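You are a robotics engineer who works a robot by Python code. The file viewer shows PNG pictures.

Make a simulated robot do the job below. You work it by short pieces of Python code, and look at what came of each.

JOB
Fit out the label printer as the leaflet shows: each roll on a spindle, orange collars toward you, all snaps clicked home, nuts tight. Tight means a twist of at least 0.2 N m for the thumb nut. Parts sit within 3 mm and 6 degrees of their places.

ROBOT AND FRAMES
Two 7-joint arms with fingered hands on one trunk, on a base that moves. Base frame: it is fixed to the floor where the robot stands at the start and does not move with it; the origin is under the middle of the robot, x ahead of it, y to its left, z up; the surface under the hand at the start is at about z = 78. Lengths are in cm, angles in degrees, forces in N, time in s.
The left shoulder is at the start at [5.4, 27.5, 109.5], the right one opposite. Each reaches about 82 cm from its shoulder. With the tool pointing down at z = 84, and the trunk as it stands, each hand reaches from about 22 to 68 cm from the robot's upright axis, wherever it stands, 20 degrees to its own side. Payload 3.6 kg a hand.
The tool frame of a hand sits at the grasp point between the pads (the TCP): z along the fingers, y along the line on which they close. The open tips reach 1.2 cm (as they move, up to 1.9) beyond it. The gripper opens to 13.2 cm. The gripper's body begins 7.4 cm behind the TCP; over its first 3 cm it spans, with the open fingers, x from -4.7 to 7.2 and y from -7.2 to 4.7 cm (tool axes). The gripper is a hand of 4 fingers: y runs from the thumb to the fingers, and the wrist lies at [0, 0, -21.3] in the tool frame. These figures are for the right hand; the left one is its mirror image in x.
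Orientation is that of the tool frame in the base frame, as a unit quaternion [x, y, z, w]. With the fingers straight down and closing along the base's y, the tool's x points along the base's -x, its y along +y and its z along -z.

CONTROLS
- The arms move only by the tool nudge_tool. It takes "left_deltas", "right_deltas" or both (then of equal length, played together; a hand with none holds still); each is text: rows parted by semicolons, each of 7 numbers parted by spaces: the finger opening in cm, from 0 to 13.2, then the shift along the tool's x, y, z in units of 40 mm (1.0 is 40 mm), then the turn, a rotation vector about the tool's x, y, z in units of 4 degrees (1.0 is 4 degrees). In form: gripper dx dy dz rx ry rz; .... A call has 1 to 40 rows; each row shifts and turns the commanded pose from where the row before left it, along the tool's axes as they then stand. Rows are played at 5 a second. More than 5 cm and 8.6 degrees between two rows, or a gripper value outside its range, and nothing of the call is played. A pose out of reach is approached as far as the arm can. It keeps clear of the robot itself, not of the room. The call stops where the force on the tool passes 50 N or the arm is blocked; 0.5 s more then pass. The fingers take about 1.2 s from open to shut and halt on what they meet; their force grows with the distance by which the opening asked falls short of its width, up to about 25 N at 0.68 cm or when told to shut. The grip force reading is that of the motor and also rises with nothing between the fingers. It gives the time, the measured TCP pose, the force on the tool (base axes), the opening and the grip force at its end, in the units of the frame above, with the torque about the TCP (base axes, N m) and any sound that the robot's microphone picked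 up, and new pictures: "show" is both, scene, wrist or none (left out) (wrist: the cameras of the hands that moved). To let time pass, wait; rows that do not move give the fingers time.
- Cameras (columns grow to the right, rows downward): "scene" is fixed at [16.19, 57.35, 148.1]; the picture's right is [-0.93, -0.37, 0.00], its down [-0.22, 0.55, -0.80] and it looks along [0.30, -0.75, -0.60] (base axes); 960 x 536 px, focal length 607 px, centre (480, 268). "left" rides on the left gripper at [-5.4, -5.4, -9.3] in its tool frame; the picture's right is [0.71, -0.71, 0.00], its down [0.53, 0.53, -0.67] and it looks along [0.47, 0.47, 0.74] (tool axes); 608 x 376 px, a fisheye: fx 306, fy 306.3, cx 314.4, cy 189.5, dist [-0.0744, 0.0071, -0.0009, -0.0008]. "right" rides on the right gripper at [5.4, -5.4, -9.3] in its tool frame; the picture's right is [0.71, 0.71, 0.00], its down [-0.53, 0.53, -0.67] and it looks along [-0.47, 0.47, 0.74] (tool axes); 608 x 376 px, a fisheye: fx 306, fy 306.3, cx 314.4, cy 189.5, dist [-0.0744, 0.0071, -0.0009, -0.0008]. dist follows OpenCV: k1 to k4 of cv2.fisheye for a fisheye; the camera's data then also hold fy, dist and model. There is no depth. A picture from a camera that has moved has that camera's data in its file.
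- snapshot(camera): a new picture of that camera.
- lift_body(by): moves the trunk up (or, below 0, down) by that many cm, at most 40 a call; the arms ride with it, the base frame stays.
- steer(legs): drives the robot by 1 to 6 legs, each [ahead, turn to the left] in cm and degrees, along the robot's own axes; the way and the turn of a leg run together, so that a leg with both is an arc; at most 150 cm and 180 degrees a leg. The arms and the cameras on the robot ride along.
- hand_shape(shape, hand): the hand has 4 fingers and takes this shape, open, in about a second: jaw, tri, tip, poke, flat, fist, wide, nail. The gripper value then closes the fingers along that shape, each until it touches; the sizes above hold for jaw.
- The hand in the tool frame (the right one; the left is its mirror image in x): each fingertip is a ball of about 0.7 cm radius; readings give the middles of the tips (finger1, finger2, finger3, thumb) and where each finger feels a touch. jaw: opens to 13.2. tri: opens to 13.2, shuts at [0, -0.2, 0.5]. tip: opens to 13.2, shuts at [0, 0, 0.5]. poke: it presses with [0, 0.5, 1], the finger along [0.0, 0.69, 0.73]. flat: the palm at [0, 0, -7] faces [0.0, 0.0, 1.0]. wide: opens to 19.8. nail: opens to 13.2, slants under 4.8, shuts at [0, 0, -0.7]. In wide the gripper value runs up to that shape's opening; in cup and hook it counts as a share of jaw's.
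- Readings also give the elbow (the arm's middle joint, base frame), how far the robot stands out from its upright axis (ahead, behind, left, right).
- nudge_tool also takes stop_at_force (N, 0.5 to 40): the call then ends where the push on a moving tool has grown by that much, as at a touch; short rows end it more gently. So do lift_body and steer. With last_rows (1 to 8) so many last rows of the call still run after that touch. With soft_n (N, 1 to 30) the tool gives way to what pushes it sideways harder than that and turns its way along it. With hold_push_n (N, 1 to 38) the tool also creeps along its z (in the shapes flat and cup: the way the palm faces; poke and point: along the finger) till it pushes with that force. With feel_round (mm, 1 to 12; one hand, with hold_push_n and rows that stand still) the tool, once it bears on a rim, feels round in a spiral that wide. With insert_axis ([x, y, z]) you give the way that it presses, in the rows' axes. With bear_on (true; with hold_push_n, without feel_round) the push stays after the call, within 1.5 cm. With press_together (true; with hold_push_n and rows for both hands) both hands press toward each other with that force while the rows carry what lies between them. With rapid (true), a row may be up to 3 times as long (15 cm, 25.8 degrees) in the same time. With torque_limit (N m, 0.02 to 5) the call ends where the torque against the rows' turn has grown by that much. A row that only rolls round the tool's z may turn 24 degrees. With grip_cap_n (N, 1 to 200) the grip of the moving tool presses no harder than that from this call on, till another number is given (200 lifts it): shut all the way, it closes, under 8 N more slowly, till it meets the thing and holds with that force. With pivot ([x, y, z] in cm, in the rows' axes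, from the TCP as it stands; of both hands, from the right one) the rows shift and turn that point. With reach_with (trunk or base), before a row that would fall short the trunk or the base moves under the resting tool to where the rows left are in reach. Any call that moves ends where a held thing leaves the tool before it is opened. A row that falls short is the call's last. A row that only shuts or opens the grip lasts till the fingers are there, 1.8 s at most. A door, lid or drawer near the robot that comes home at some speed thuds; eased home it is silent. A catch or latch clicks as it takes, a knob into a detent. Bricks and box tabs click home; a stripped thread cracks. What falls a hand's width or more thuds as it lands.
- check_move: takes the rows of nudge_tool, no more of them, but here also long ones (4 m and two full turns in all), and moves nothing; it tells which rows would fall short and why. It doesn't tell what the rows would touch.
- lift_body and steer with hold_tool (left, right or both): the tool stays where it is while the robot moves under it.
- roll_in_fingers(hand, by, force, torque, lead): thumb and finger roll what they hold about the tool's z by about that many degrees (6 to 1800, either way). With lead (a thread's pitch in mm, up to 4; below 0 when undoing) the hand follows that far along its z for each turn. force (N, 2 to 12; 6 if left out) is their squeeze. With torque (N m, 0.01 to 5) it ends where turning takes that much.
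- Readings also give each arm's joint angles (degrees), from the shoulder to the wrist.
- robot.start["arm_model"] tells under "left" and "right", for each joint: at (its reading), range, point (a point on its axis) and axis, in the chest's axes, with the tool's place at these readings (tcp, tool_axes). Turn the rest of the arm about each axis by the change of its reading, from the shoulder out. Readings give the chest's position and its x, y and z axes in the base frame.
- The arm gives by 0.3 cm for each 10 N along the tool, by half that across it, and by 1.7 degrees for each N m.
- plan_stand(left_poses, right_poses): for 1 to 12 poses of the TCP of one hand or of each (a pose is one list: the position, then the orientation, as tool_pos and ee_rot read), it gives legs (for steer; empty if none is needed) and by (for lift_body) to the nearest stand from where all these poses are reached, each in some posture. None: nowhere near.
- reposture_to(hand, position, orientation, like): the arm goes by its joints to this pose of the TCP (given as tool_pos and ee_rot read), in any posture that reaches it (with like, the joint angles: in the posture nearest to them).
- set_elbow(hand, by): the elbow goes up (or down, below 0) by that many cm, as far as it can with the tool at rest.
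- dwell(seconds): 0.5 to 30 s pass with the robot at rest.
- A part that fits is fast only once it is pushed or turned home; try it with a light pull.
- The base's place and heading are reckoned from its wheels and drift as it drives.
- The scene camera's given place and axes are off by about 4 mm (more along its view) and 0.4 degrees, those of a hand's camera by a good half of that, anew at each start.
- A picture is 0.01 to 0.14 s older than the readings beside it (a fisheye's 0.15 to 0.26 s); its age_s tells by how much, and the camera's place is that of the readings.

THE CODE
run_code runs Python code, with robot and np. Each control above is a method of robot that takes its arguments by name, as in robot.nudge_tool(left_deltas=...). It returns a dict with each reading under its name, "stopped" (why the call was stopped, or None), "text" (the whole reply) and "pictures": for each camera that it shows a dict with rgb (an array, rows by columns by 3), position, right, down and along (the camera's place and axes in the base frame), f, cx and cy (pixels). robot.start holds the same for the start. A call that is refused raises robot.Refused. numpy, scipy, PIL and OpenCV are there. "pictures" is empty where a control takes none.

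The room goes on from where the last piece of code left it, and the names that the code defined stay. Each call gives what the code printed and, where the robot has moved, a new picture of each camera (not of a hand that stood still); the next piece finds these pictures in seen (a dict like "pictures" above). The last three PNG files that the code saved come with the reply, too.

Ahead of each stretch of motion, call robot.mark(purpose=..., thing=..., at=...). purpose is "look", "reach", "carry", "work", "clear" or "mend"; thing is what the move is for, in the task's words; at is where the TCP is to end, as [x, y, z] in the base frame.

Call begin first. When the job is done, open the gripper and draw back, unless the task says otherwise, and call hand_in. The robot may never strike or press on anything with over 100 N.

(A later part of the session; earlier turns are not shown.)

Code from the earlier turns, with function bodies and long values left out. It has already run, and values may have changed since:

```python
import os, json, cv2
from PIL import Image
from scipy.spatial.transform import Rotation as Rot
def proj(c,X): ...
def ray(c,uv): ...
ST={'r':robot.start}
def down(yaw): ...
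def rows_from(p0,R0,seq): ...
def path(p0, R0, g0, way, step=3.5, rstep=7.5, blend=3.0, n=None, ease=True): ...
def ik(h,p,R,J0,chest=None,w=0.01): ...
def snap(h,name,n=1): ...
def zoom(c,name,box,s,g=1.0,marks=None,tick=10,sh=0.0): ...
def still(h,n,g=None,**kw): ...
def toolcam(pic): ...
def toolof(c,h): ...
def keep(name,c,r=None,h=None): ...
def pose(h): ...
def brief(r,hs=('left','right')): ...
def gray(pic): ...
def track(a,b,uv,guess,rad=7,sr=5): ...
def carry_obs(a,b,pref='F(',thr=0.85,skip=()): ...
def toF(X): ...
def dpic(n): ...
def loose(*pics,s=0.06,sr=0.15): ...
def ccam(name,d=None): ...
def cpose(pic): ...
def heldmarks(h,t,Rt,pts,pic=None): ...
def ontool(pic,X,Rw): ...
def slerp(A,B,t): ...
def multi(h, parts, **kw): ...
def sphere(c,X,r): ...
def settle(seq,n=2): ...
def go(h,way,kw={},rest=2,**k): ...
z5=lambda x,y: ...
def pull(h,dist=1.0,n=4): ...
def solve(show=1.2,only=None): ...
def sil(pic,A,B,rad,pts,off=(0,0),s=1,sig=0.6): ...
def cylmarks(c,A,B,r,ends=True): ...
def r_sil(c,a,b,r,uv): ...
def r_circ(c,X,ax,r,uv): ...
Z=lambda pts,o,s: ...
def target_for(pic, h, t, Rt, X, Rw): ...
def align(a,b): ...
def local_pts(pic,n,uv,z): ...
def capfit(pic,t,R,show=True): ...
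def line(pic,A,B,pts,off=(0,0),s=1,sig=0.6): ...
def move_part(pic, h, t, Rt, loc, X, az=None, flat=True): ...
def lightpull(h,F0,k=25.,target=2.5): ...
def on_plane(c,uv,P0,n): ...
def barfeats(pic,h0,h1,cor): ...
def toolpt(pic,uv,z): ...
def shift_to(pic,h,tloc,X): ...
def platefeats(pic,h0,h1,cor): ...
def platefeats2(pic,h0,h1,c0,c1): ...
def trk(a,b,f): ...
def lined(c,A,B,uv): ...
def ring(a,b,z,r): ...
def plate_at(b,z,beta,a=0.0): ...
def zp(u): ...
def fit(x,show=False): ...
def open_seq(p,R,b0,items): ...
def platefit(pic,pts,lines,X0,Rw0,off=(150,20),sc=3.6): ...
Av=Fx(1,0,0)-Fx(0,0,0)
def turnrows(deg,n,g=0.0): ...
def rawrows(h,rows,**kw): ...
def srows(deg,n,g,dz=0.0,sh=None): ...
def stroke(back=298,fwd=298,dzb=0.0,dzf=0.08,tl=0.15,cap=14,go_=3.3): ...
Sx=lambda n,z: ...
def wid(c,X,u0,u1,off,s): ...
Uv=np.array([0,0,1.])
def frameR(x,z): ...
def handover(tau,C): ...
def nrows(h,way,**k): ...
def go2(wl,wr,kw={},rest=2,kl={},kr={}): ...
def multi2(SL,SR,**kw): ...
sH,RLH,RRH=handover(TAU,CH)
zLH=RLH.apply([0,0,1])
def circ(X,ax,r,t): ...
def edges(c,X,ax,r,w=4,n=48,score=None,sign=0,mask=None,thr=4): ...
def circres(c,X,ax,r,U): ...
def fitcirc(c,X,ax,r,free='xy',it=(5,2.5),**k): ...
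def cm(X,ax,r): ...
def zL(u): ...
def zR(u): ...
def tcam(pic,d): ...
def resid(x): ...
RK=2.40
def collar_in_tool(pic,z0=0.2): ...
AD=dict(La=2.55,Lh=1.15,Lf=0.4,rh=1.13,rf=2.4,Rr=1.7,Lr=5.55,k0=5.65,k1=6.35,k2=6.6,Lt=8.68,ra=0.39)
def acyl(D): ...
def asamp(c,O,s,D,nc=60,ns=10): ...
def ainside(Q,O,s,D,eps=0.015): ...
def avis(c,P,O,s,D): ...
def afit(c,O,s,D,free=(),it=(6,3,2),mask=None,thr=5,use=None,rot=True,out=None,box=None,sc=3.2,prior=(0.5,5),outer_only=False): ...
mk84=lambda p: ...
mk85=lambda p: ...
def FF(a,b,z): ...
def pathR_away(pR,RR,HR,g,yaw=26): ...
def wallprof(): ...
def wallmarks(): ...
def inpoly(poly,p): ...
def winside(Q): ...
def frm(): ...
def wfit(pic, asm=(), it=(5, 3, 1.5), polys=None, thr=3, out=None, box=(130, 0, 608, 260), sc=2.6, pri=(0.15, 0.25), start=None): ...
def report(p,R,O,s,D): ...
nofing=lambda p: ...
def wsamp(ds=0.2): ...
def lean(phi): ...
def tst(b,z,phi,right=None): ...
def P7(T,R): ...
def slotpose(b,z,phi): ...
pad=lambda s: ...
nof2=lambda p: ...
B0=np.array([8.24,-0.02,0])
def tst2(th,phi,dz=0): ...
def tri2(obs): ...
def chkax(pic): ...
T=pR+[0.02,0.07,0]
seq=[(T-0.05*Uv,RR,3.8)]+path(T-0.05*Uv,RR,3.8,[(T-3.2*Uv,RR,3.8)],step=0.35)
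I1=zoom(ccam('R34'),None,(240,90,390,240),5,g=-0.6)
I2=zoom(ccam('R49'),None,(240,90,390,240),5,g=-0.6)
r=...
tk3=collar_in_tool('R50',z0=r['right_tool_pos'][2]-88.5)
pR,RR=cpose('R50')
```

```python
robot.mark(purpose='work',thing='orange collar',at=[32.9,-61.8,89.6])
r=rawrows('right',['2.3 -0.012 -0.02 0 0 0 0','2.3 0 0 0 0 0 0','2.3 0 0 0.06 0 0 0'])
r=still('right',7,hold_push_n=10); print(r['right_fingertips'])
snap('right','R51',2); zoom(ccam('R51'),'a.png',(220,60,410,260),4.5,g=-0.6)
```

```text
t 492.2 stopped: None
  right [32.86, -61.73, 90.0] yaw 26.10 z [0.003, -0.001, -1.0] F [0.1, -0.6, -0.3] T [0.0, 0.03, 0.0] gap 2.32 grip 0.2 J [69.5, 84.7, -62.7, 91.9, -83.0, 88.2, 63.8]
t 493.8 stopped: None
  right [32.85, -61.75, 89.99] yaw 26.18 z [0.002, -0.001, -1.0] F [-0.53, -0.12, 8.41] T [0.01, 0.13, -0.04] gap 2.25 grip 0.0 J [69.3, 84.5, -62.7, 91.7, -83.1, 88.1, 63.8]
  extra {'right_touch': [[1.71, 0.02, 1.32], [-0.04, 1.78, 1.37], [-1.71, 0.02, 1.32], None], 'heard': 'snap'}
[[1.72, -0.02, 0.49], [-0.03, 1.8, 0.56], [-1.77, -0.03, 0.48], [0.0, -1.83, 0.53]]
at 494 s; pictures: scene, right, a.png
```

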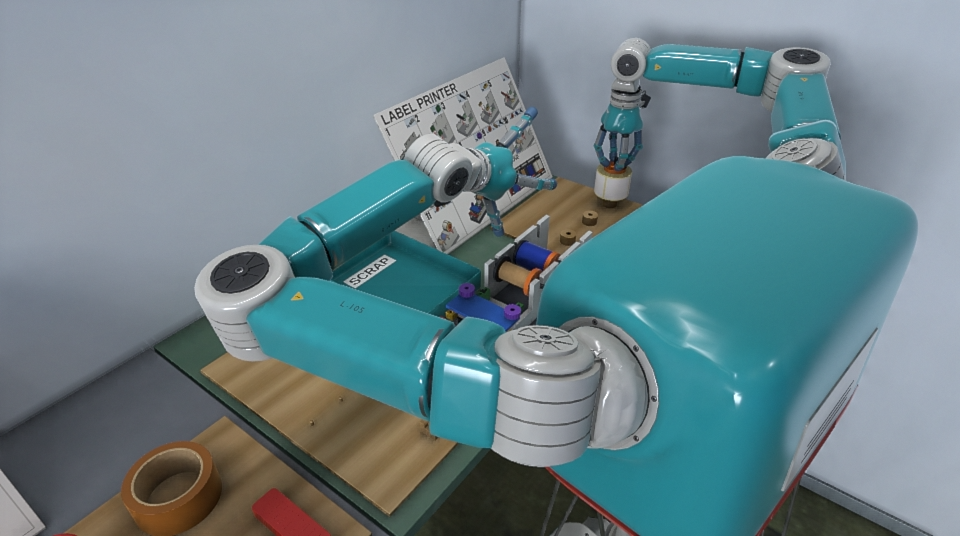

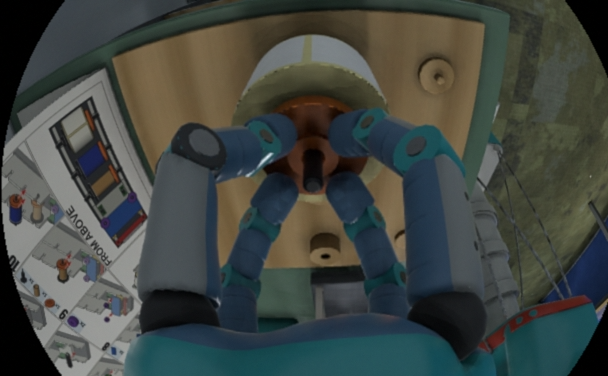

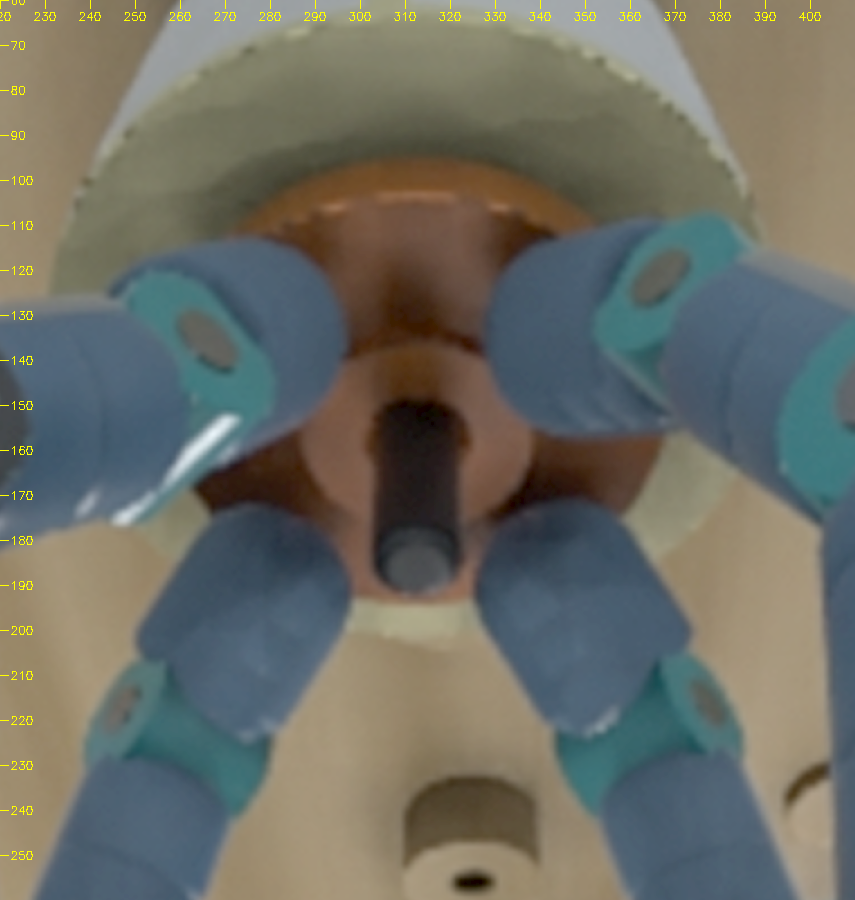

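```python
def prot(pic,z0,tipuv,hubonly=False):
    ct=toolcam(pic)
    X,_,U,info=fitcirc(ct,[0,0,z0],Uv,RK,free='xyz',score=(-1,0,1),it=(8,3,2),n=96)
    d=np.ravel(ray(ct,np.array([tipuv],float))); o=ct['position']; t=((X[:2]-o[:2])@d[:2])/(d[:2]@d[:2]); P=o+t*d
    print(pic,'collar top',X,info,'axle tip z',P.round(2),'stands out %.2f'%(X[2]-P[2]))
prot('R34',0.18,(240+367/5,90+620/5)); prot('R33',0.18,(313.5,210)) ; prot('R49',0.15,(240+(1112-750)/5,90+583/5)); prot('R51',1.4,(220+416/4.5,60+567/4.5))
print(ST['r']['left_fingertips'],ST['r']['left_finger_gap'])
I=[zoom(ccam(n),None,(280,130,350,230),6,g=-0.6,tick=10) for n in ('R33','R34','R49','R51')]; Image.fromarray(np.hstack(I)).save('a.png')
```

```text
R34 collar top [-0.08  0.07  0.18] 45/56 rms 0.42 axle tip z [-0.08  0.07 -1.92] stands out 2.11
R33 collar top [ 0.03 -0.01  0.11] 43/48 rms 0.33 axle tip z [ 0.01 -0.02 -1.86] stands out 1.97
R49 collar top [-0.   -0.08  0.13] 63/70 rms 0.34 axle tip z [ 0.01 -0.07 -1.72] stands out 1.84
R51 collar top [ 0.29 -0.32  1.33] 23/23 rms 0.33 axle tip z [ 0.28 -0.33 -1.07] stands out 2.40
[[-9.58, 0.04, -0.93], [-0.09, 5.56, 0.61], [9.57, 0.0, -0.87], [0.01, -5.71, 0.5]] 9.88
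at 494 s; pictures: a.png
```

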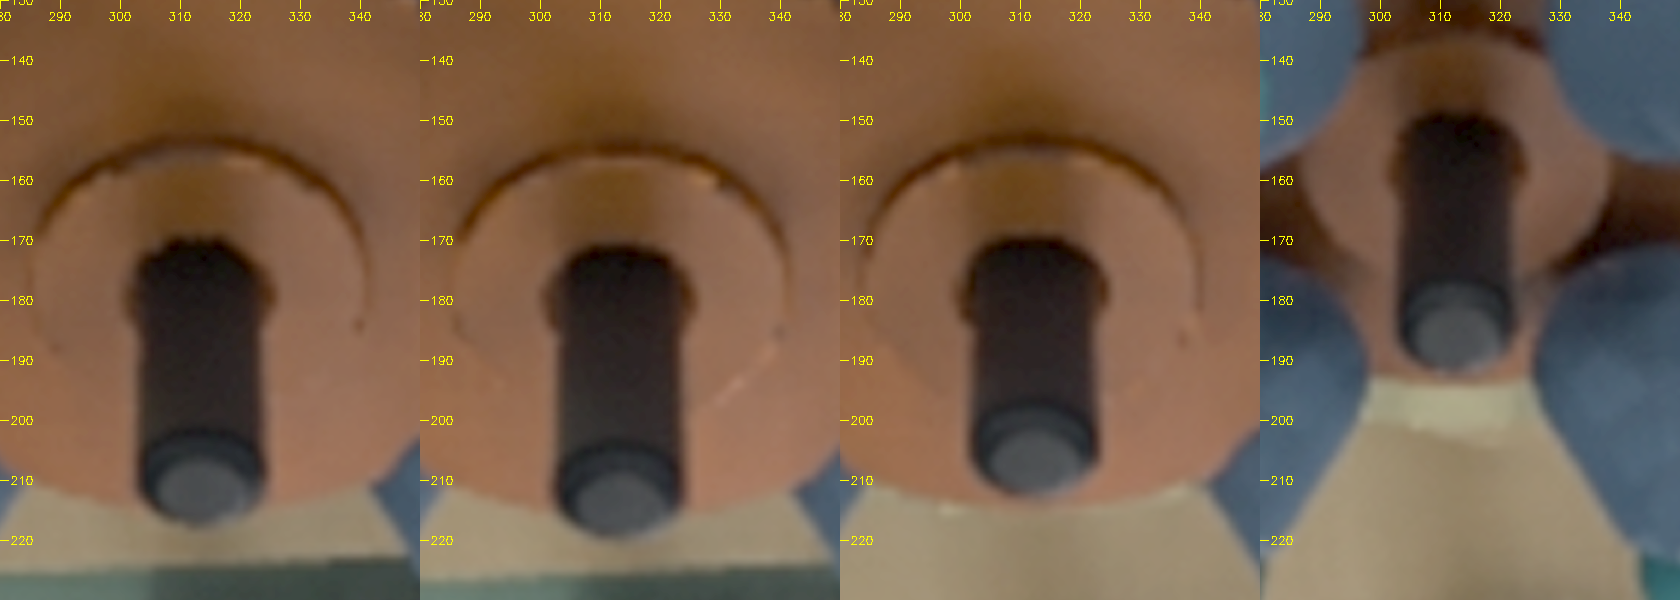

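```python
def zat(pic,uv,xy):
    ct=toolcam(pic); d=np.ravel(ray(ct,np.array([uv],float))); o=ct['position']; t=((np.array(xy)-o[:2])@d[:2])/(d[:2]@d[:2]); return (o+t*d)[2]
for pic,h,t,xy in (('R33',(313.3,178.7),(313.2,212),(-0.02,0.02)),('R34',(313.3,179.8),(313.2,214.2),(-0.04,0.04)),('R49',(312,178),(312.3,207),(-0.02,-0.06)),('R51',(312.5,157.3),(312.4,186),(-0.02,-0.04))):
    print(pic,round(zat(pic,h,xy),2),round(zat(pic,t,xy),2),'axle over hub %.2f'%(zat(pic,h,xy)-zat(pic,t,xy)))
```

```text
R33 -0.13 -1.9 axle over hub 1.78
R34 -0.16 -1.98 axle over hub 1.82
R49 -0.15 -1.71 axle over hub 1.56
R51 1.22 -0.6 axle over hub 1.82
at 494 s; pictures: none, as the robot has not moved
```

```python
BETA=20.
yLH=RLH.apply([0,1,0]); sB=RLH.apply([np.cos(np.radians(BETA)),0,np.sin(np.radians(BETA))])
Qb=Rot.from_rotvec(np.cross(sH,sB)/np.linalg.norm(np.cross(sH,sB))*np.radians(BETA)); RRB=Qb*RRH
CB=np.array([40.0,-32.3,99.6]); PRB=CB+2.6*sB
print(sB,RRB.apply([0,0,-1]))
def slot3pose(z,phi,beta=BETA):
    R=lean(phi)*Rot.from_euler('y',beta,degrees=True); return FF(0,'bs3',z)-R.apply([0,0,0.5]),R
T,R=slot3pose(85.45,29); print('axis in world',R.apply([np.cos(np.radians(BETA)),0,np.sin(np.radians(BETA))]),-Av,'z',R.apply([0,0,1]))
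pL,RL=pose('left'); pR,RR=pose('right')
sR=path(pR,RR,6.45,[(np.r_[pR[:2],98.5],RR,6.45),(PRB,RRB,6.45)],step=2.2,rstep=5,blend=3.0)
print(robot.check_move(right_deltas=rows_from(pR,RR,sR))['text'][:250]); print(ik('right',PRB,RRB,np.array([87.8,70,-57.5,107.6,-59.3,83.5,96.8])))
for th in (25,28,32,36):
    Q=Rot.from_euler('z',th,degrees=True); T,R=slot3pose(85.45,29); T=B0+Q.apply(T-B0); R=Q*R
    sL=path(pL,RL,6.5,[(T+9*Uv,R,6.5),(T,R,6.5)],step=3,rstep=10,ease=False)
    t=robot.check_move(left_deltas=rows_from(pL,RL,sL)); J,e=ik('left',T,R,np.array([99,17,-79,92,-85,83,12.])); print(th,len(sL),J.round(0),round(e,2),'|',t['text'].split('\n')[0][:200])
```

```text
[-0.18 -0.68  0.71] [-0.18 -0.68  0.71]
axis in world [-0.97  0.26 -0.  ] [-0.97  0.26 -0.  ] z [-0.21  0.53 -0.82]
every row is in reach
right fingertips at the last pose, as now bent (base frame): [[38.2, -34.4, 99.5], [38.7, -32.6, 101.3], [41.2, -33.3, 101.3], [40.7, -35.0, 99.5]]
(array([ 72.33,  74.93, -50.74, 107.15, -48.31,  71.17,  82.98]), np.float64(0.00992728978685403))
25 13 [ 94.   2. -77.  35. -71. 114.   3.] 0.08 | every row is in reach
28 12 [ 92.   9. -78.  45. -68. 111.   8.] 0.05 | every row is in reach
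32 12 [ 90.  17. -79.  55. -65. 108.  14.] 0.03 | every row is in reach
36 12 [ 89.  25. -80.  64. -63. 105.  18.] 0.02 | every row is in reach
at 494 s; pictures: scene
```

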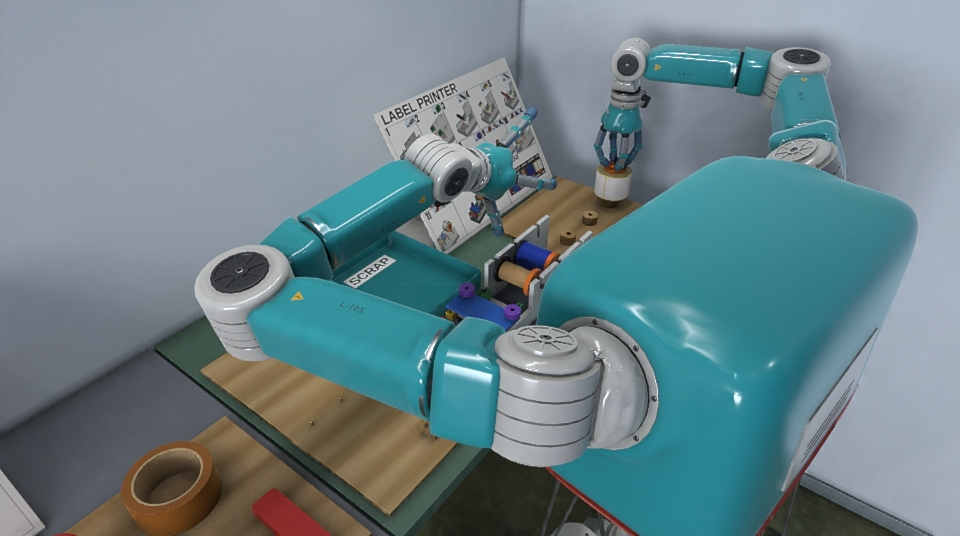

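```python
pR,RR=pose('right'); robot.mark(purpose='reach',thing='label roll on its spindle',at=[32.9,-61.8,87.4])
T=np.array([32.88,-61.78,pR[2]])
seq=[(T+0.7*Uv,RR,2.3),(T+0.8*Uv,RR,5.5),(T+0.7*Uv,RR,8.8),(T+0.3*Uv,RR,8.8)]+path(T+0.3*Uv,RR,8.8,[(T-2.5*Uv,down(26),8.8)],n=4)
r=multi('right',[settle(seq,3)])
snap('right','R52',3)
tk3=collar_in_tool('R52',z0=-1.1)
tr,_,U,info=fitcirc(toolcam('R52'),tk3+[0,0,0.95],Uv,3.745,free='xyz',score=(0,-1,0.0),it=(6,3,2),n=96,mask=lambda p:p[1]>130,thr=2); print('roll top in tool',tr,info)
zoom(toolcam('R52'),'a.png',(170,30,460,300),3.5,marks=[cm(tk3,Uv,2.4),cm(tr,Uv,3.745),cm(tr+[0,0,5.55],Uv,3.745)])
```

```text
t 496.1 stopped: None
  right [32.92, -61.76, 86.73] yaw 25.60 z [0.002, 0.003, -1.0] F [0.03, -0.14, -0.06] T [-0.02, 0.03, -0.01] gap 8.72 grip 0.1 J [66.2, 83.4, -63.6, 91.8, -84.7, 84.4, 64.3]
collar top in tool [-0.03  0.05 -0.96] 21/22 rms 0.31
roll top in tool [-0.08  0.05 -0.77] 35/37 rms 0.30
at 496 s; pictures: scene, right, a.png
```

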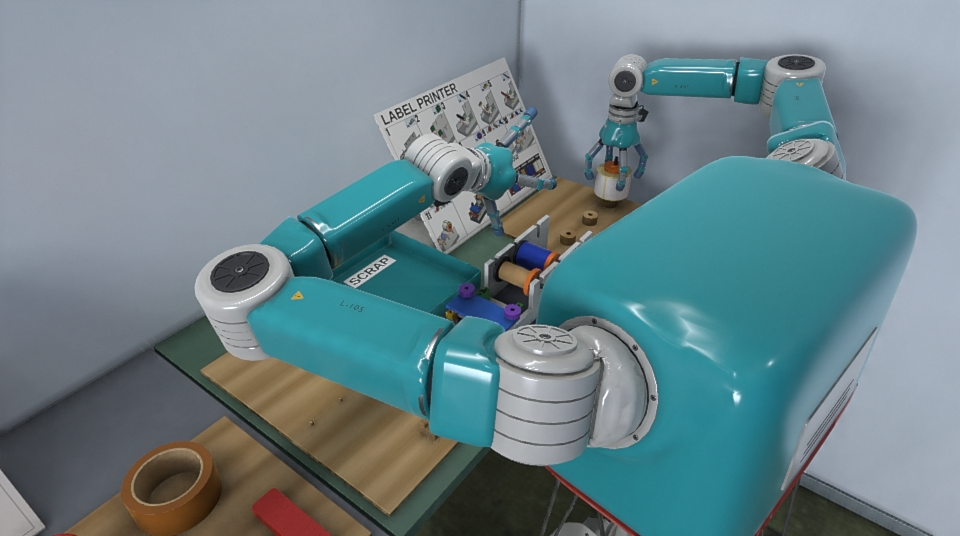

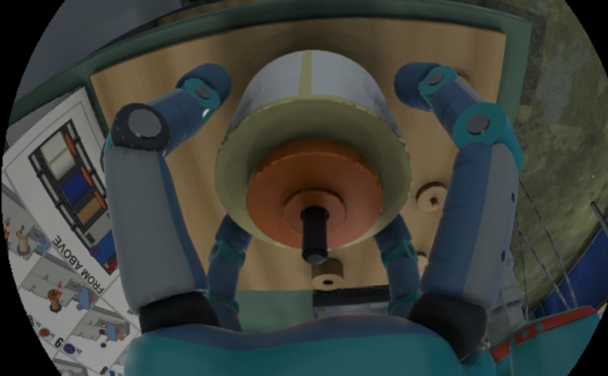

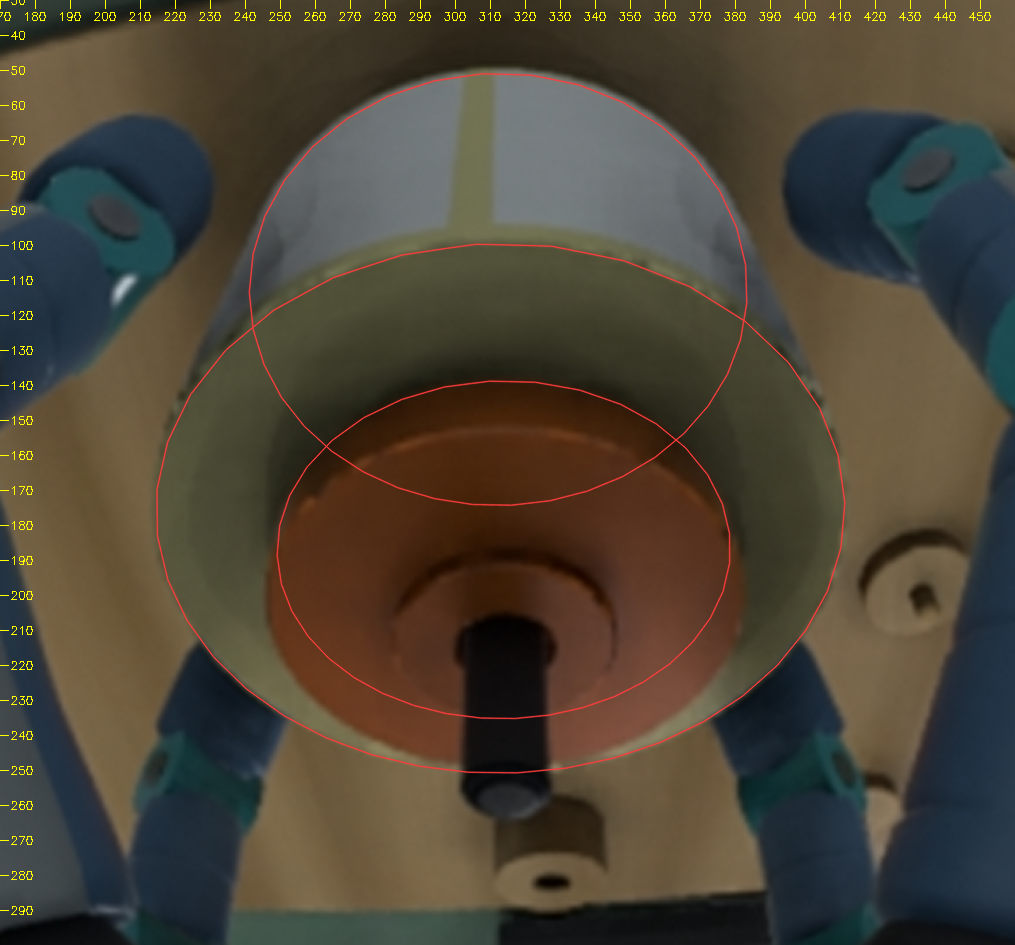

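```python
r=rawrows('right',['8.0 -0.012 0.008 -0.1 0 0 0']+['6.45 0 0 0 0 0 0']*4,grip_cap_n=14)
snap('right','R53',2)
tr,_,U,info=fitcirc(toolcam('R53'),[-0.03,0,-0.37],Uv,3.745,free='xyz',score=(0,-1,0.0),it=(6,3,2),n=96,mask=lambda p:p[1]>140,thr=2); print('roll top in tool',tr,info)
assert r['right_finger_force']>8 and tr[2]<-0.1
pR,RR=pose('right'); robot.mark(purpose='carry',thing='label roll on its spindle',at=PRB.round(1).tolist())
r=go('right',[(pR+3.0*Uv,RR,6.45)],kw=dict(stop_at_force=6),rest=3,step=0.7)
snap('right','R54',2); snap('scene','S13',2); zoom(ccam('S13'),'a.png',(560,120,670,230),7)
t2,_,U,info=fitcirc(toolcam('R54'),tr,Uv,3.745,free='xyz',score=(0,-1,0.0),it=(6,3,2),n=96,mask=lambda p:p[1]>140,thr=2); print('roll top in tool',t2,info)
```

```text
t 498.1 stopped: None
  right [32.83, -61.73, 87.1] yaw 25.58 z [0.0, 0.004, -1.0] F [-0.04, 0.22, -0.21] T [-0.01, 0.01, 0.01] gap 6.75 grip 10.9 J [66.6, 83.5, -63.4, 91.9, -84.5, 84.9, 64.4]
  extra {'right_touch': [[3.62, 0.01, 0.48], [0.01, 3.6, 0.47], [-3.64, -0.03, 0.51], [-0.04, -3.56, 0.53]]}
roll top in tool [-0.06  0.03 -0.31] 34/34 rms 0.27
t 500.2 stopped: None
  right [32.91, -61.8, 90.21] yaw 25.59 z [0.001, 0.002, -1.0] F [0.34, 0.14, -1.89] T [0.02, -0.01, 0.0] gap 6.74 grip 10.9 J [69.4, 84.4, -62.0, 91.6, -83.0, 88.9, 64.3]
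  extra {'right_touch': [[3.59, -0.06, 0.56], [0.06, 3.61, 0.51], [-3.64, -0.05, 0.5], [-0.06, -3.54, 0.51]]}
roll top in tool [-0.03  0.   -0.31] 35/36 rms 0.28
at 500 s; pictures: scene, right, a.png
```

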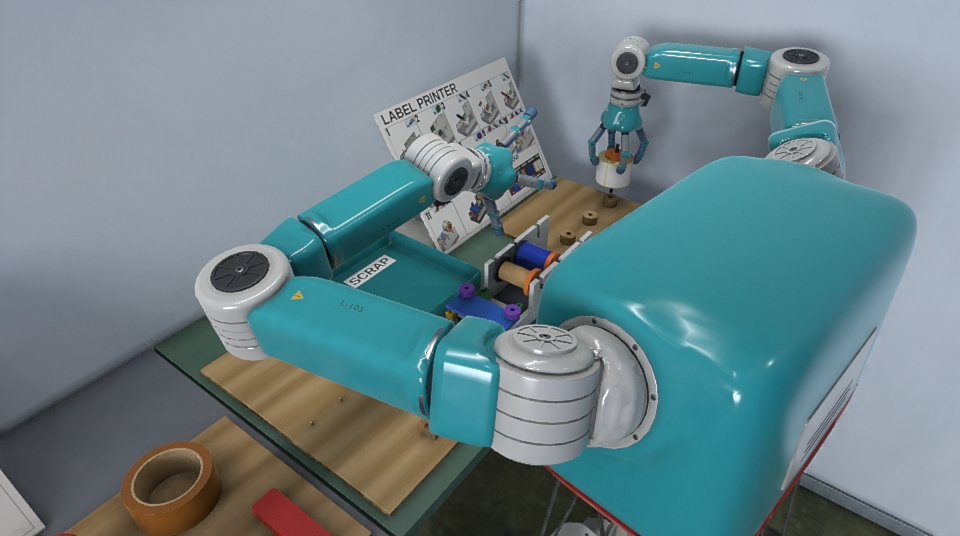

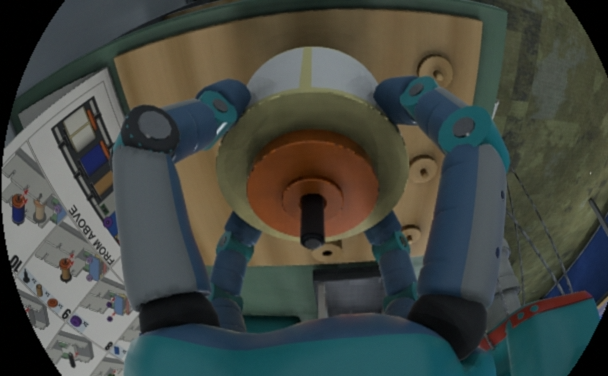

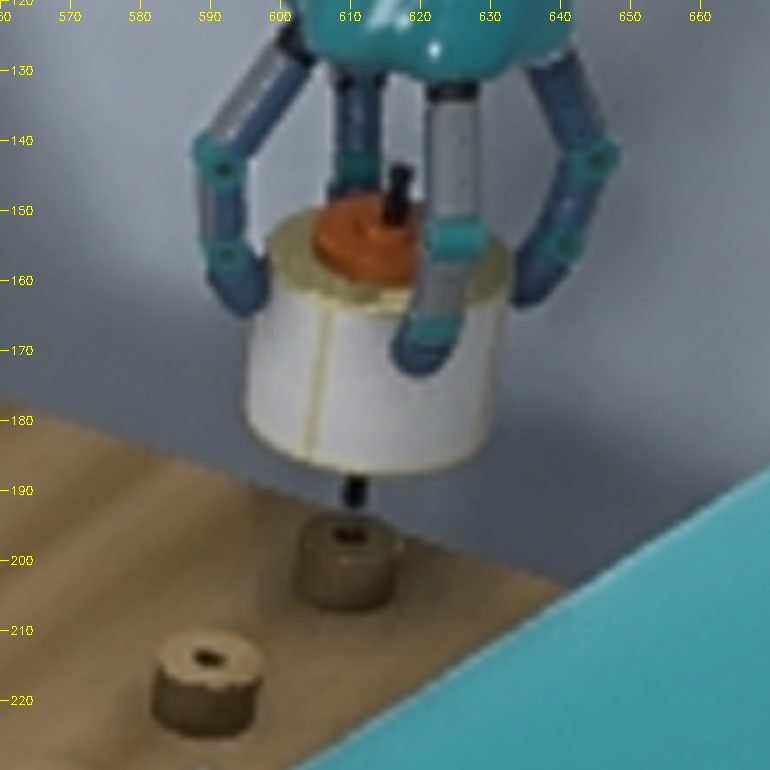

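```python
pL,RL=pose('left'); pR,RR=pose('right'); PRB=CB+2.47*sB; TL=CB-3.0*zLH
sR=path(pR,RR,6.45,[(np.r_[pR[:2]+[0.5,2.0],97.5],RR,6.45),(PRB,RRB,6.45)],step=2.0,rstep=4.0,blend=3.0)
sL=[(pL,RL,10.0)]*(len(sR)-2)+path(pL,RL,10.0,[(TL,RLH,10.0)],step=1.8)
print(len(sR),len(sL),[toF(q+Q.apply([0,0,8.4])).round(1).tolist() for q,Q,g in sR[::2]])
r=multi2(settle(sL,3),sR)
snap('left','L96',3); snap('right','R55',2)
AD3=dict(AD); AD3['Rr']=3.745; AD3['Lr']=5.7
pL,RL=cpose('L96'); pR,RR=cpose('R55'); s0=RL.inv().apply(-RR.apply([0,0,1])); O0=RL.inv().apply(pR+RR.apply([-0.03,0,5.4])-pL); print(O0,s0,O0+2.92*s0)
ct=toolcam('L96'); P,T_,L=asamp(ct,O0,s0,AD3,nc=120,ns=30); vis,_=avis(ct,P,O0,s0,AD3); I=zoom(ct,None,(130,0,520,330),3,tick=20).copy()
for u in proj(ct,P[vis]): cv2.circle(I,tuple(((u-[130,0])*3).round().astype(int).tolist()),1,(255,60,60),-1)
Image.fromarray(I).save('a.png')
```

```text
19 22 [[3.7, -47.2, 82.8], [3.7, -46.1, 86.6], [3.6, -43.6, 89.1], [3.5, -39.0, 89.9], [3.4, -34.2, 90.7], [3.3, -29.4, 91.6], [3.2, -24.7, 92.5], [3.1, -20.0, 93.6], [3.0, -15.4, 94.7], [2.9, -12.9, 95.4]]
t 505.8 stopped: None
  left [40.68, -29.63, 100.76] yaw 75.13 z [-0.233, -0.877, -0.42] F [-0.22, -0.32, 0.17] T [0.0, -0.01, 0.05] gap 9.88 grip 0.1 J [83.7, 32.2, -64.3, 107.6, -108.4, 33.7, 107.0]
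  right [39.46, -33.91, 101.55] yaw 40.13 z [0.177, 0.684, -0.708] F [0.09, -0.01, -1.93] T [-0.01, 0.03, 0.0] gap 6.74 grip 10.9 J [71.7, 74.3, -49.0, 107.1, -48.7, 72.1, 83.8]
  extra {'right_touch': [[3.67, -0.04, 0.53], [0.01, 3.59, 0.56], [-3.69, -0.01, 0.45], [0.01, -3.7, 0.49]]}
[-2.47  0.08  1.83] [ 0.94 -0.    0.34] [0.27 0.07 2.83]
at 506 s; pictures: scene, right, left, a.png
```

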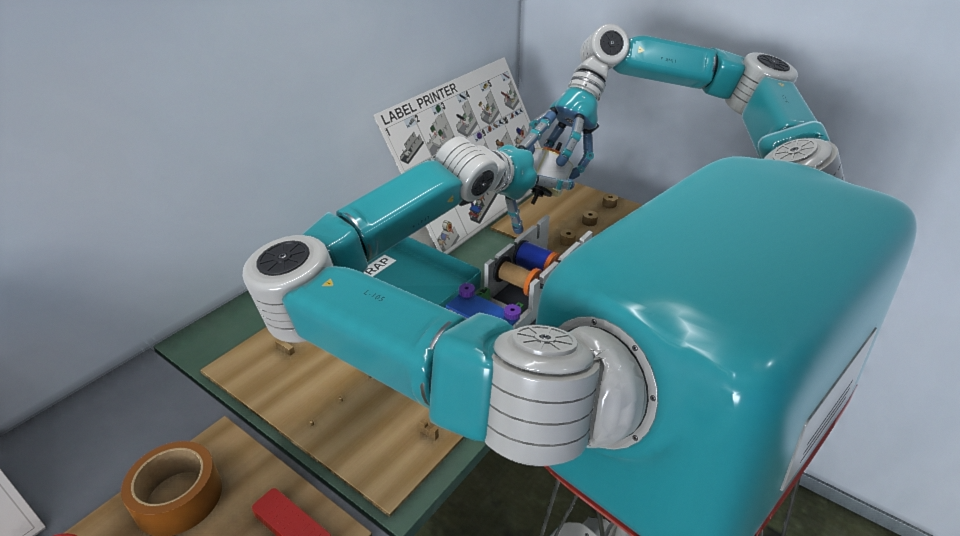

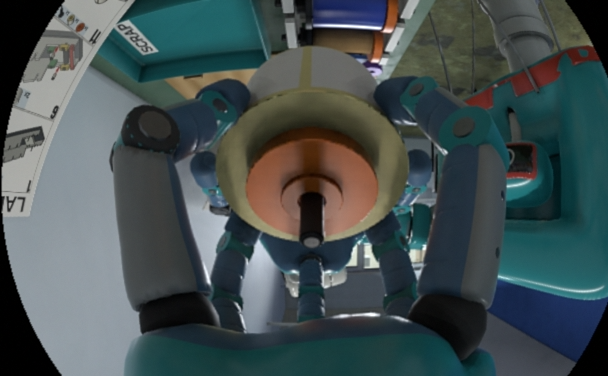

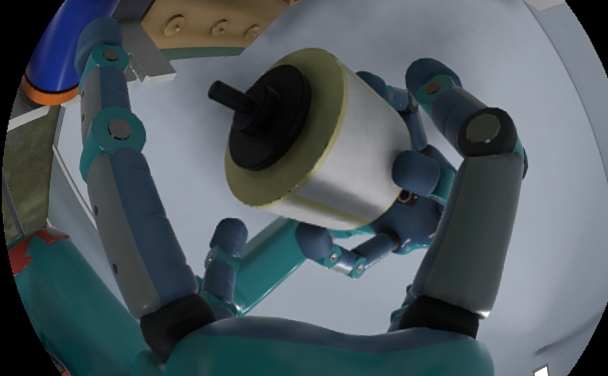

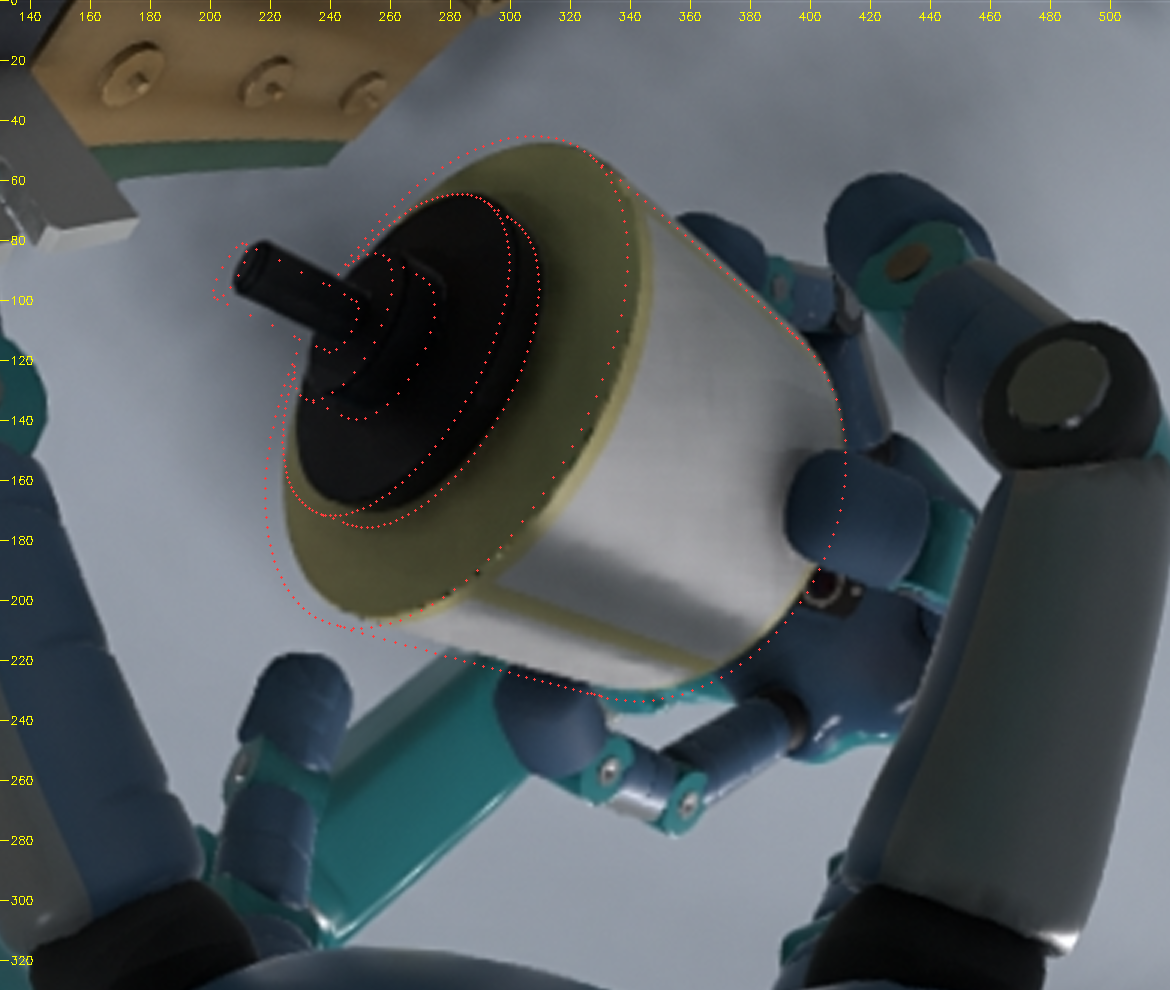

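```python
def acyl(D): return dict(axl=(-D['La'],-D['Lh'],D['ra']),hub=(-D['Lh'],-D['Lf'],D['rh']),fl=(-D['Lf'],0,D['rf']),roll=(D.get('r0',0.02),D['Lr'],D['Rr']),col=(D['k0'],D['k1'],RK),khub=(D['k1'],D['k2'],1.13),axu=(D['k2'],D['Lt'],D['ra']))
AD3.update(r0=0.15,Lr=5.7)
m96=lambda p: not (p[0]>388 and 145<p[1]<200)
Oc,sc_,Dc=afit(ct,O0+[0.25,0,0.25],s0,AD3,it=(7,4,2),mask=m96,out='a.png',box=(190,30,440,260),sc=4.5,thr=3,free=('r0',))
print('centre',Oc+2.8*sc_)
Or,sr,Dr=afit(ct,Oc,sc_,AD3,it=(3,2),mask=m96,use=('roll',),thr=3); print('roll centre',Or+2.925*sr)
Os,ss_,Ds=afit(ct,Oc,sc_,AD3,it=(3,2),mask=m96,use=('axl','hub','fl'),thr=3); print('spindle centre',Os+2.75*ss_)
```

```text
187/223 rms 0.45 O [-2.35  0.09  2.21] s [ 0.94 -0.01  0.33] {'r0': np.float64(0.196)}
centre [0.29 0.07 3.14]
82/89 rms 0.39 O [-2.32  0.08  2.17] s [ 0.94 -0.    0.34] {}
roll centre [0.42 0.07 3.17]
120/139 rms 0.36 O [-2.33  0.14  2.32] s [ 0.94 -0.01  0.34] {}
spindle centre [0.26 0.13 3.25]
at 506 s; pictures: a.png
```

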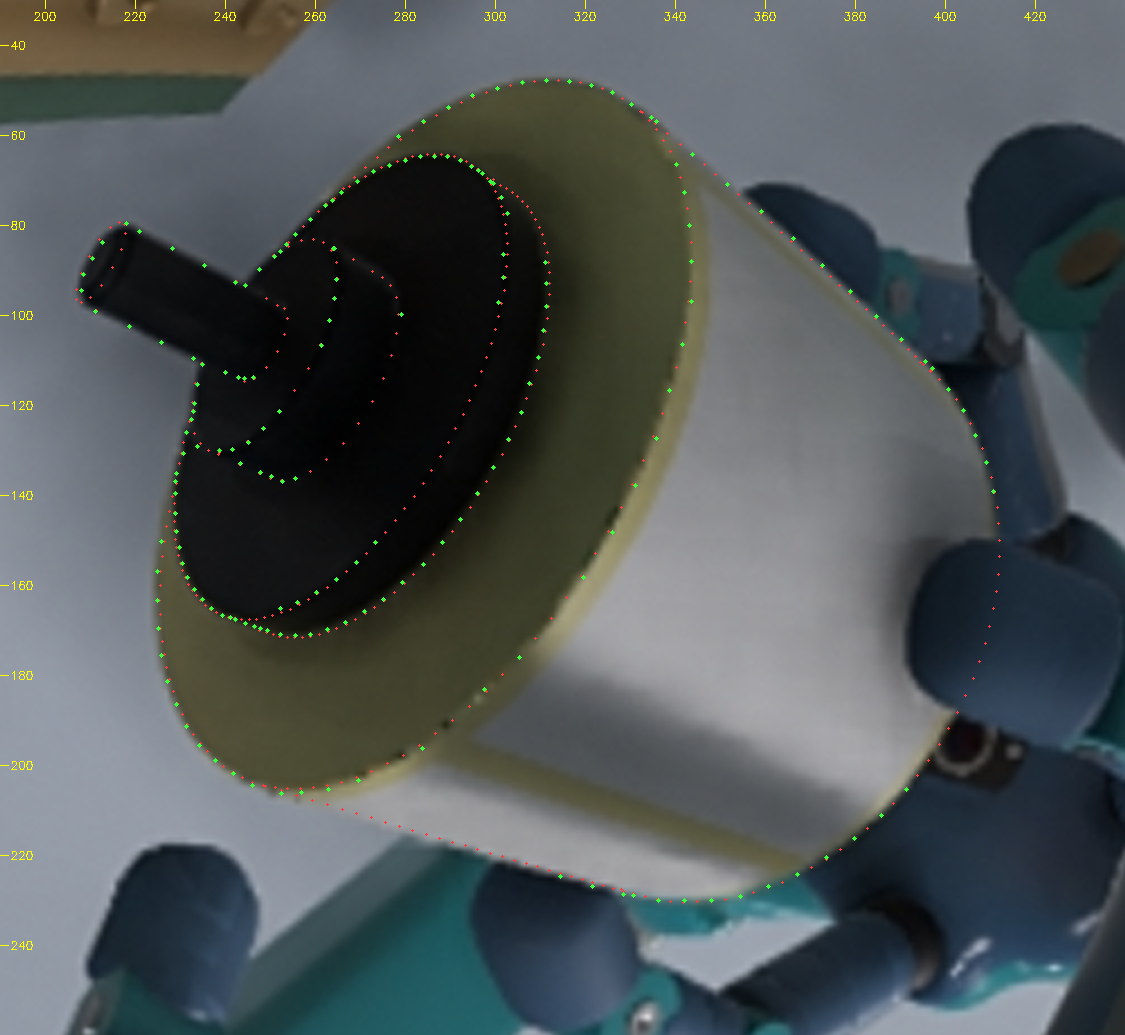

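```python
pL,RL=pose('left'); T=pL+RL.apply([0.38,0.07,2.75])
robot.mark(purpose='reach',thing='label roll on its spindle',at=T.round(1).tolist())
r=go('left',[(T,RL,8.8)],kw=dict(stop_at_force=4),rest=3,step=1.0); print(r['left_fingertips'])
snap('left','L97',3); snap('right','R56',2); ct=toolcam('L97')
m97=lambda p: not (p[0]>392 and 175<p[1]<245)
Or,sr,Dr=afit(ct,Or-[0.38,0.07,2.75],sr,AD3,it=(7,3,2),mask=m97,use=('roll',),thr=3,out='a.png',box=(170,40,470,320),sc=3.8); print('roll centre',Or+2.925*sr)
zoom(ccam('R56'),'b.png',(100,20,530,376),2.6,g=-0.7,tick=20)
```

```text
t 508.1 stopped: None
  left [39.88, -32.1, 99.84] yaw 75.05 z [-0.234, -0.877, -0.42] F [-0.09, 0.36, 0.39] T [0.02, -0.02, 0.02] gap 8.77 grip 0.2 J [84.4, 27.6, -65.9, 103.1, -110.6, 32.6, 107.7]
  extra {'right_touch': [[3.63, 0.08, 0.49], [0.05, 3.54, 0.47], [-3.55, -0.07, 0.52], [0.09, -3.65, 0.51]]}
[[-9.52, 0.0, -0.93], [0.02, 4.95, 0.52], [9.26, -0.05, -0.58], [0.1, -5.07, 0.49]]
75/82 rms 0.45 O [-2.61 -0.06 -0.59] s [ 0.94 -0.01  0.34] {}
roll centre [ 0.14 -0.07  0.41]
at 508 s; pictures: scene, left, a.png, b.png
```

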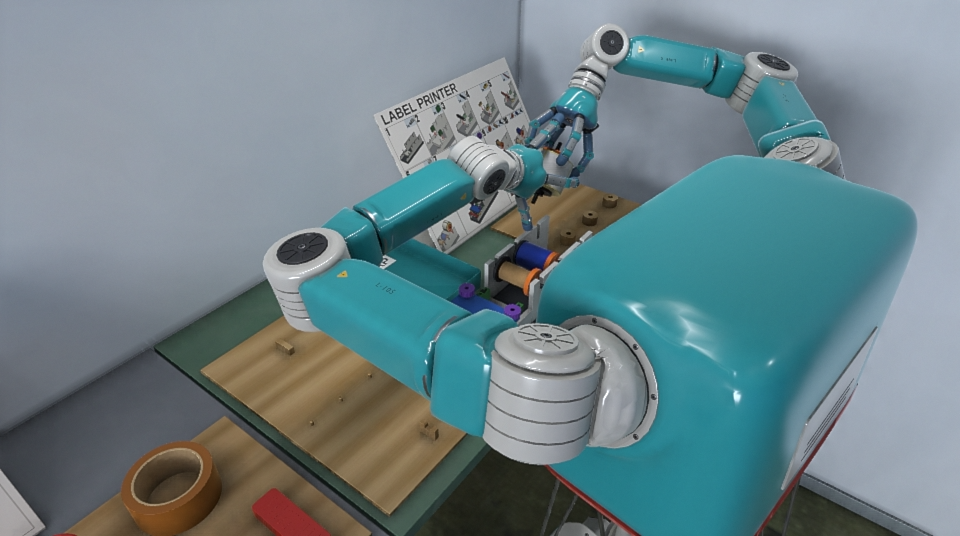

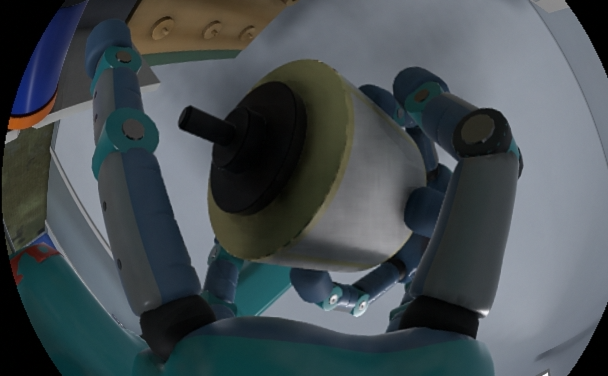

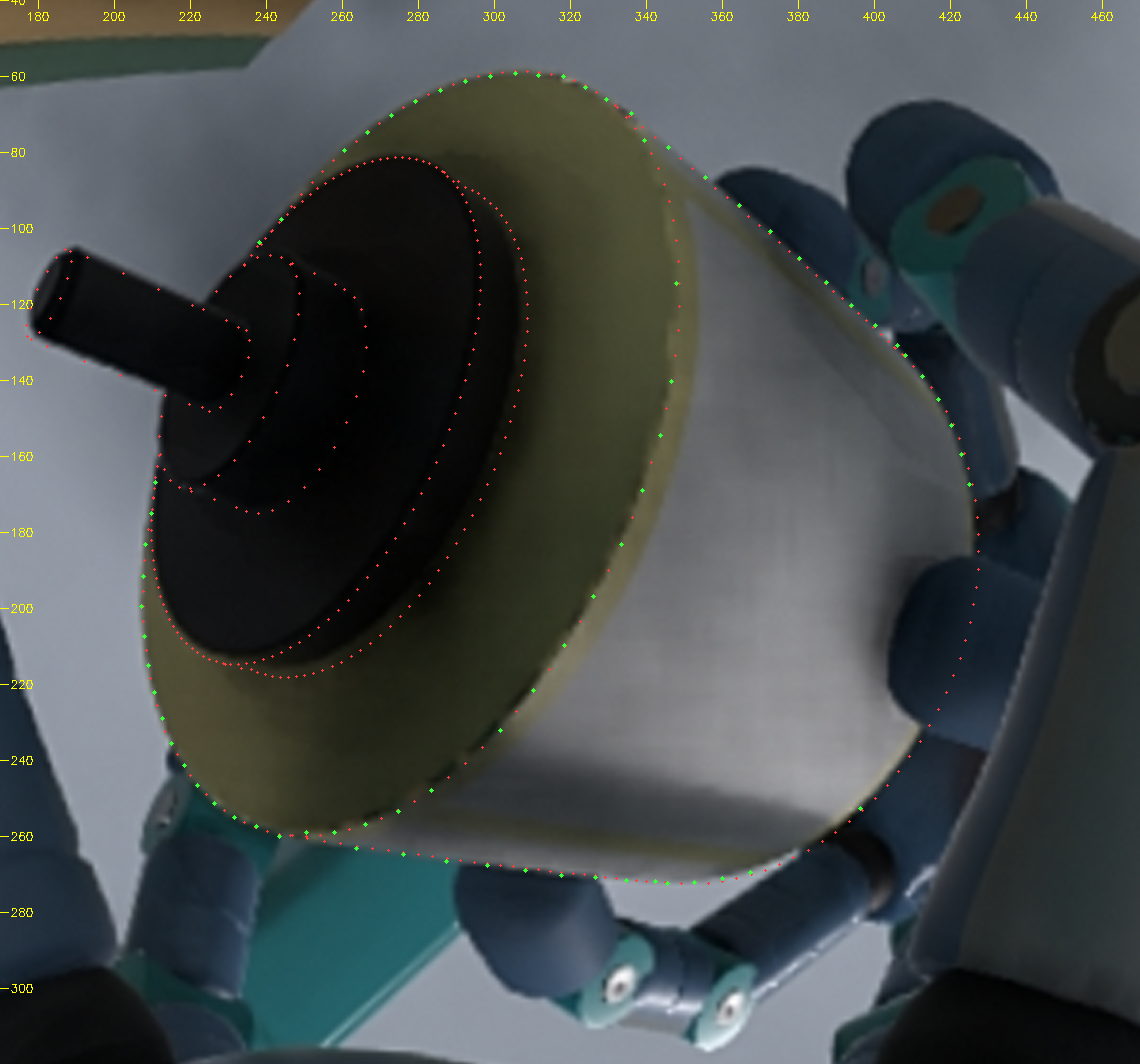

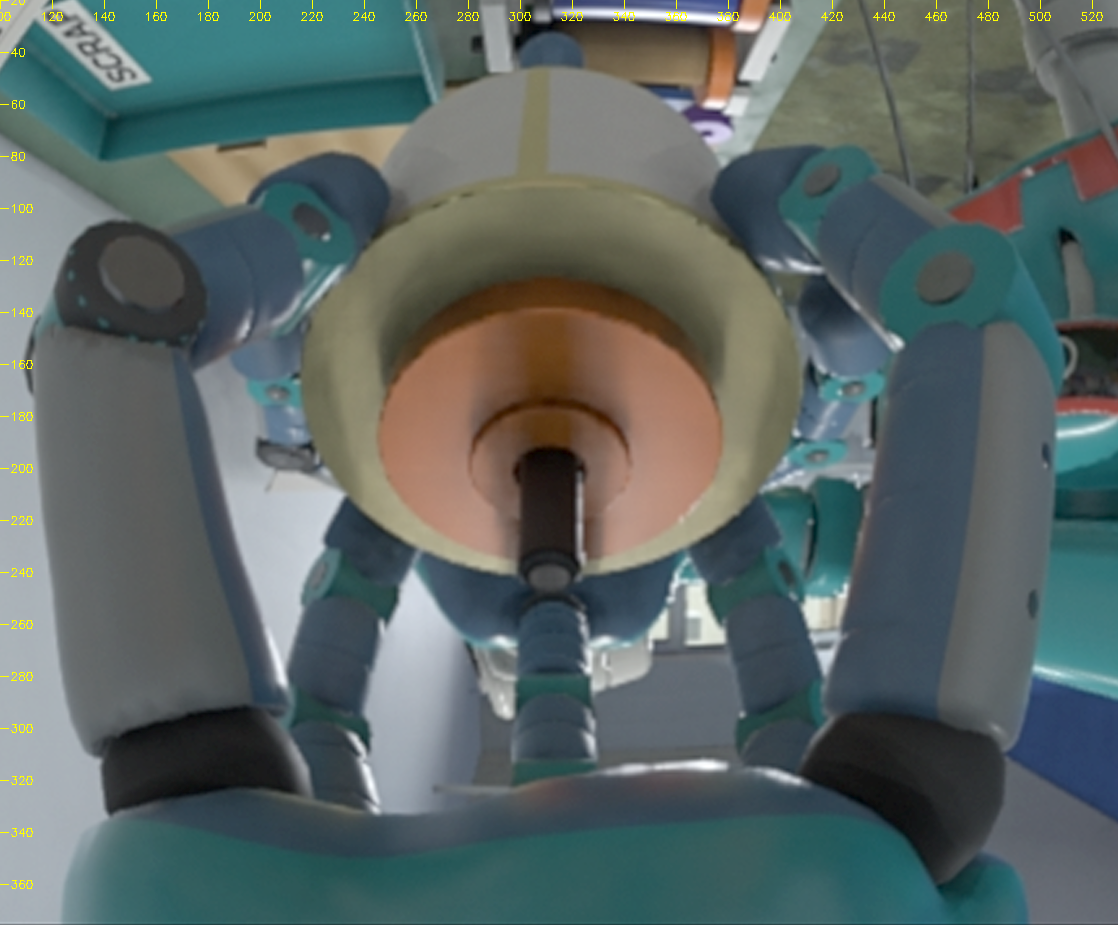

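```python
r=rawrows('left',['8.0 0.025 -0.012 0 0 0 0']+['6.35 0 0 0 0 0 0']*4,grip_cap_n=18)
print(r['left_fingertips'],r['right_contact_force'],r['right_ft_torque'],r['right_finger_force'])
snap('left','L98',3); ct=toolcam('L98')
m98=lambda p: m97(p) and not (p[0]>365 and p[1]<180)
Or,sr,Dr=afit(ct,Or-[0.1,-0.05,0],sr,AD3,it=(5,3,2),mask=m98,use=('roll',),thr=3,out='a.png',box=(170,40,470,320),sc=3.8); print('roll centre',Or+2.925*sr)
```

```text
t 510.2 stopped: None
  left [39.91, -32.25, 99.94] yaw 74.89 z [-0.238, -0.876, -0.419] F [0.42, -0.53, 0.3] T [0.05, 0.11, -0.12] gap 6.79 grip 16.2 J [84.6, 27.5, -65.9, 102.8, -109.8, 32.6, 107.2]
  extra {'left_touch': [None, [0.03, 3.67, 0.48], None, [-0.05, -3.75, 0.39]], 'right_touch': [[3.58, 0.04, 0.48], [0.05, 3.64, 0.45], [-3.64, -0.05, 0.48], [-0.03, -3.66, 0.5]]}
[[-7.82, 0.04, 0.21], [-0.01, 4.1, 0.5], [7.98, 0.02, 0.23], [-0.01, -3.97, 0.55]] [0.4, 0.9, -3.0] [-0.02, -0.08, 0.08] 11.3
58/66 rms 0.40 O [-2.77  0.01 -0.62] s [ 0.94 -0.    0.34] {}
roll centre [-0.02  0.    0.38]
at 510 s; pictures: scene, left, a.png
```

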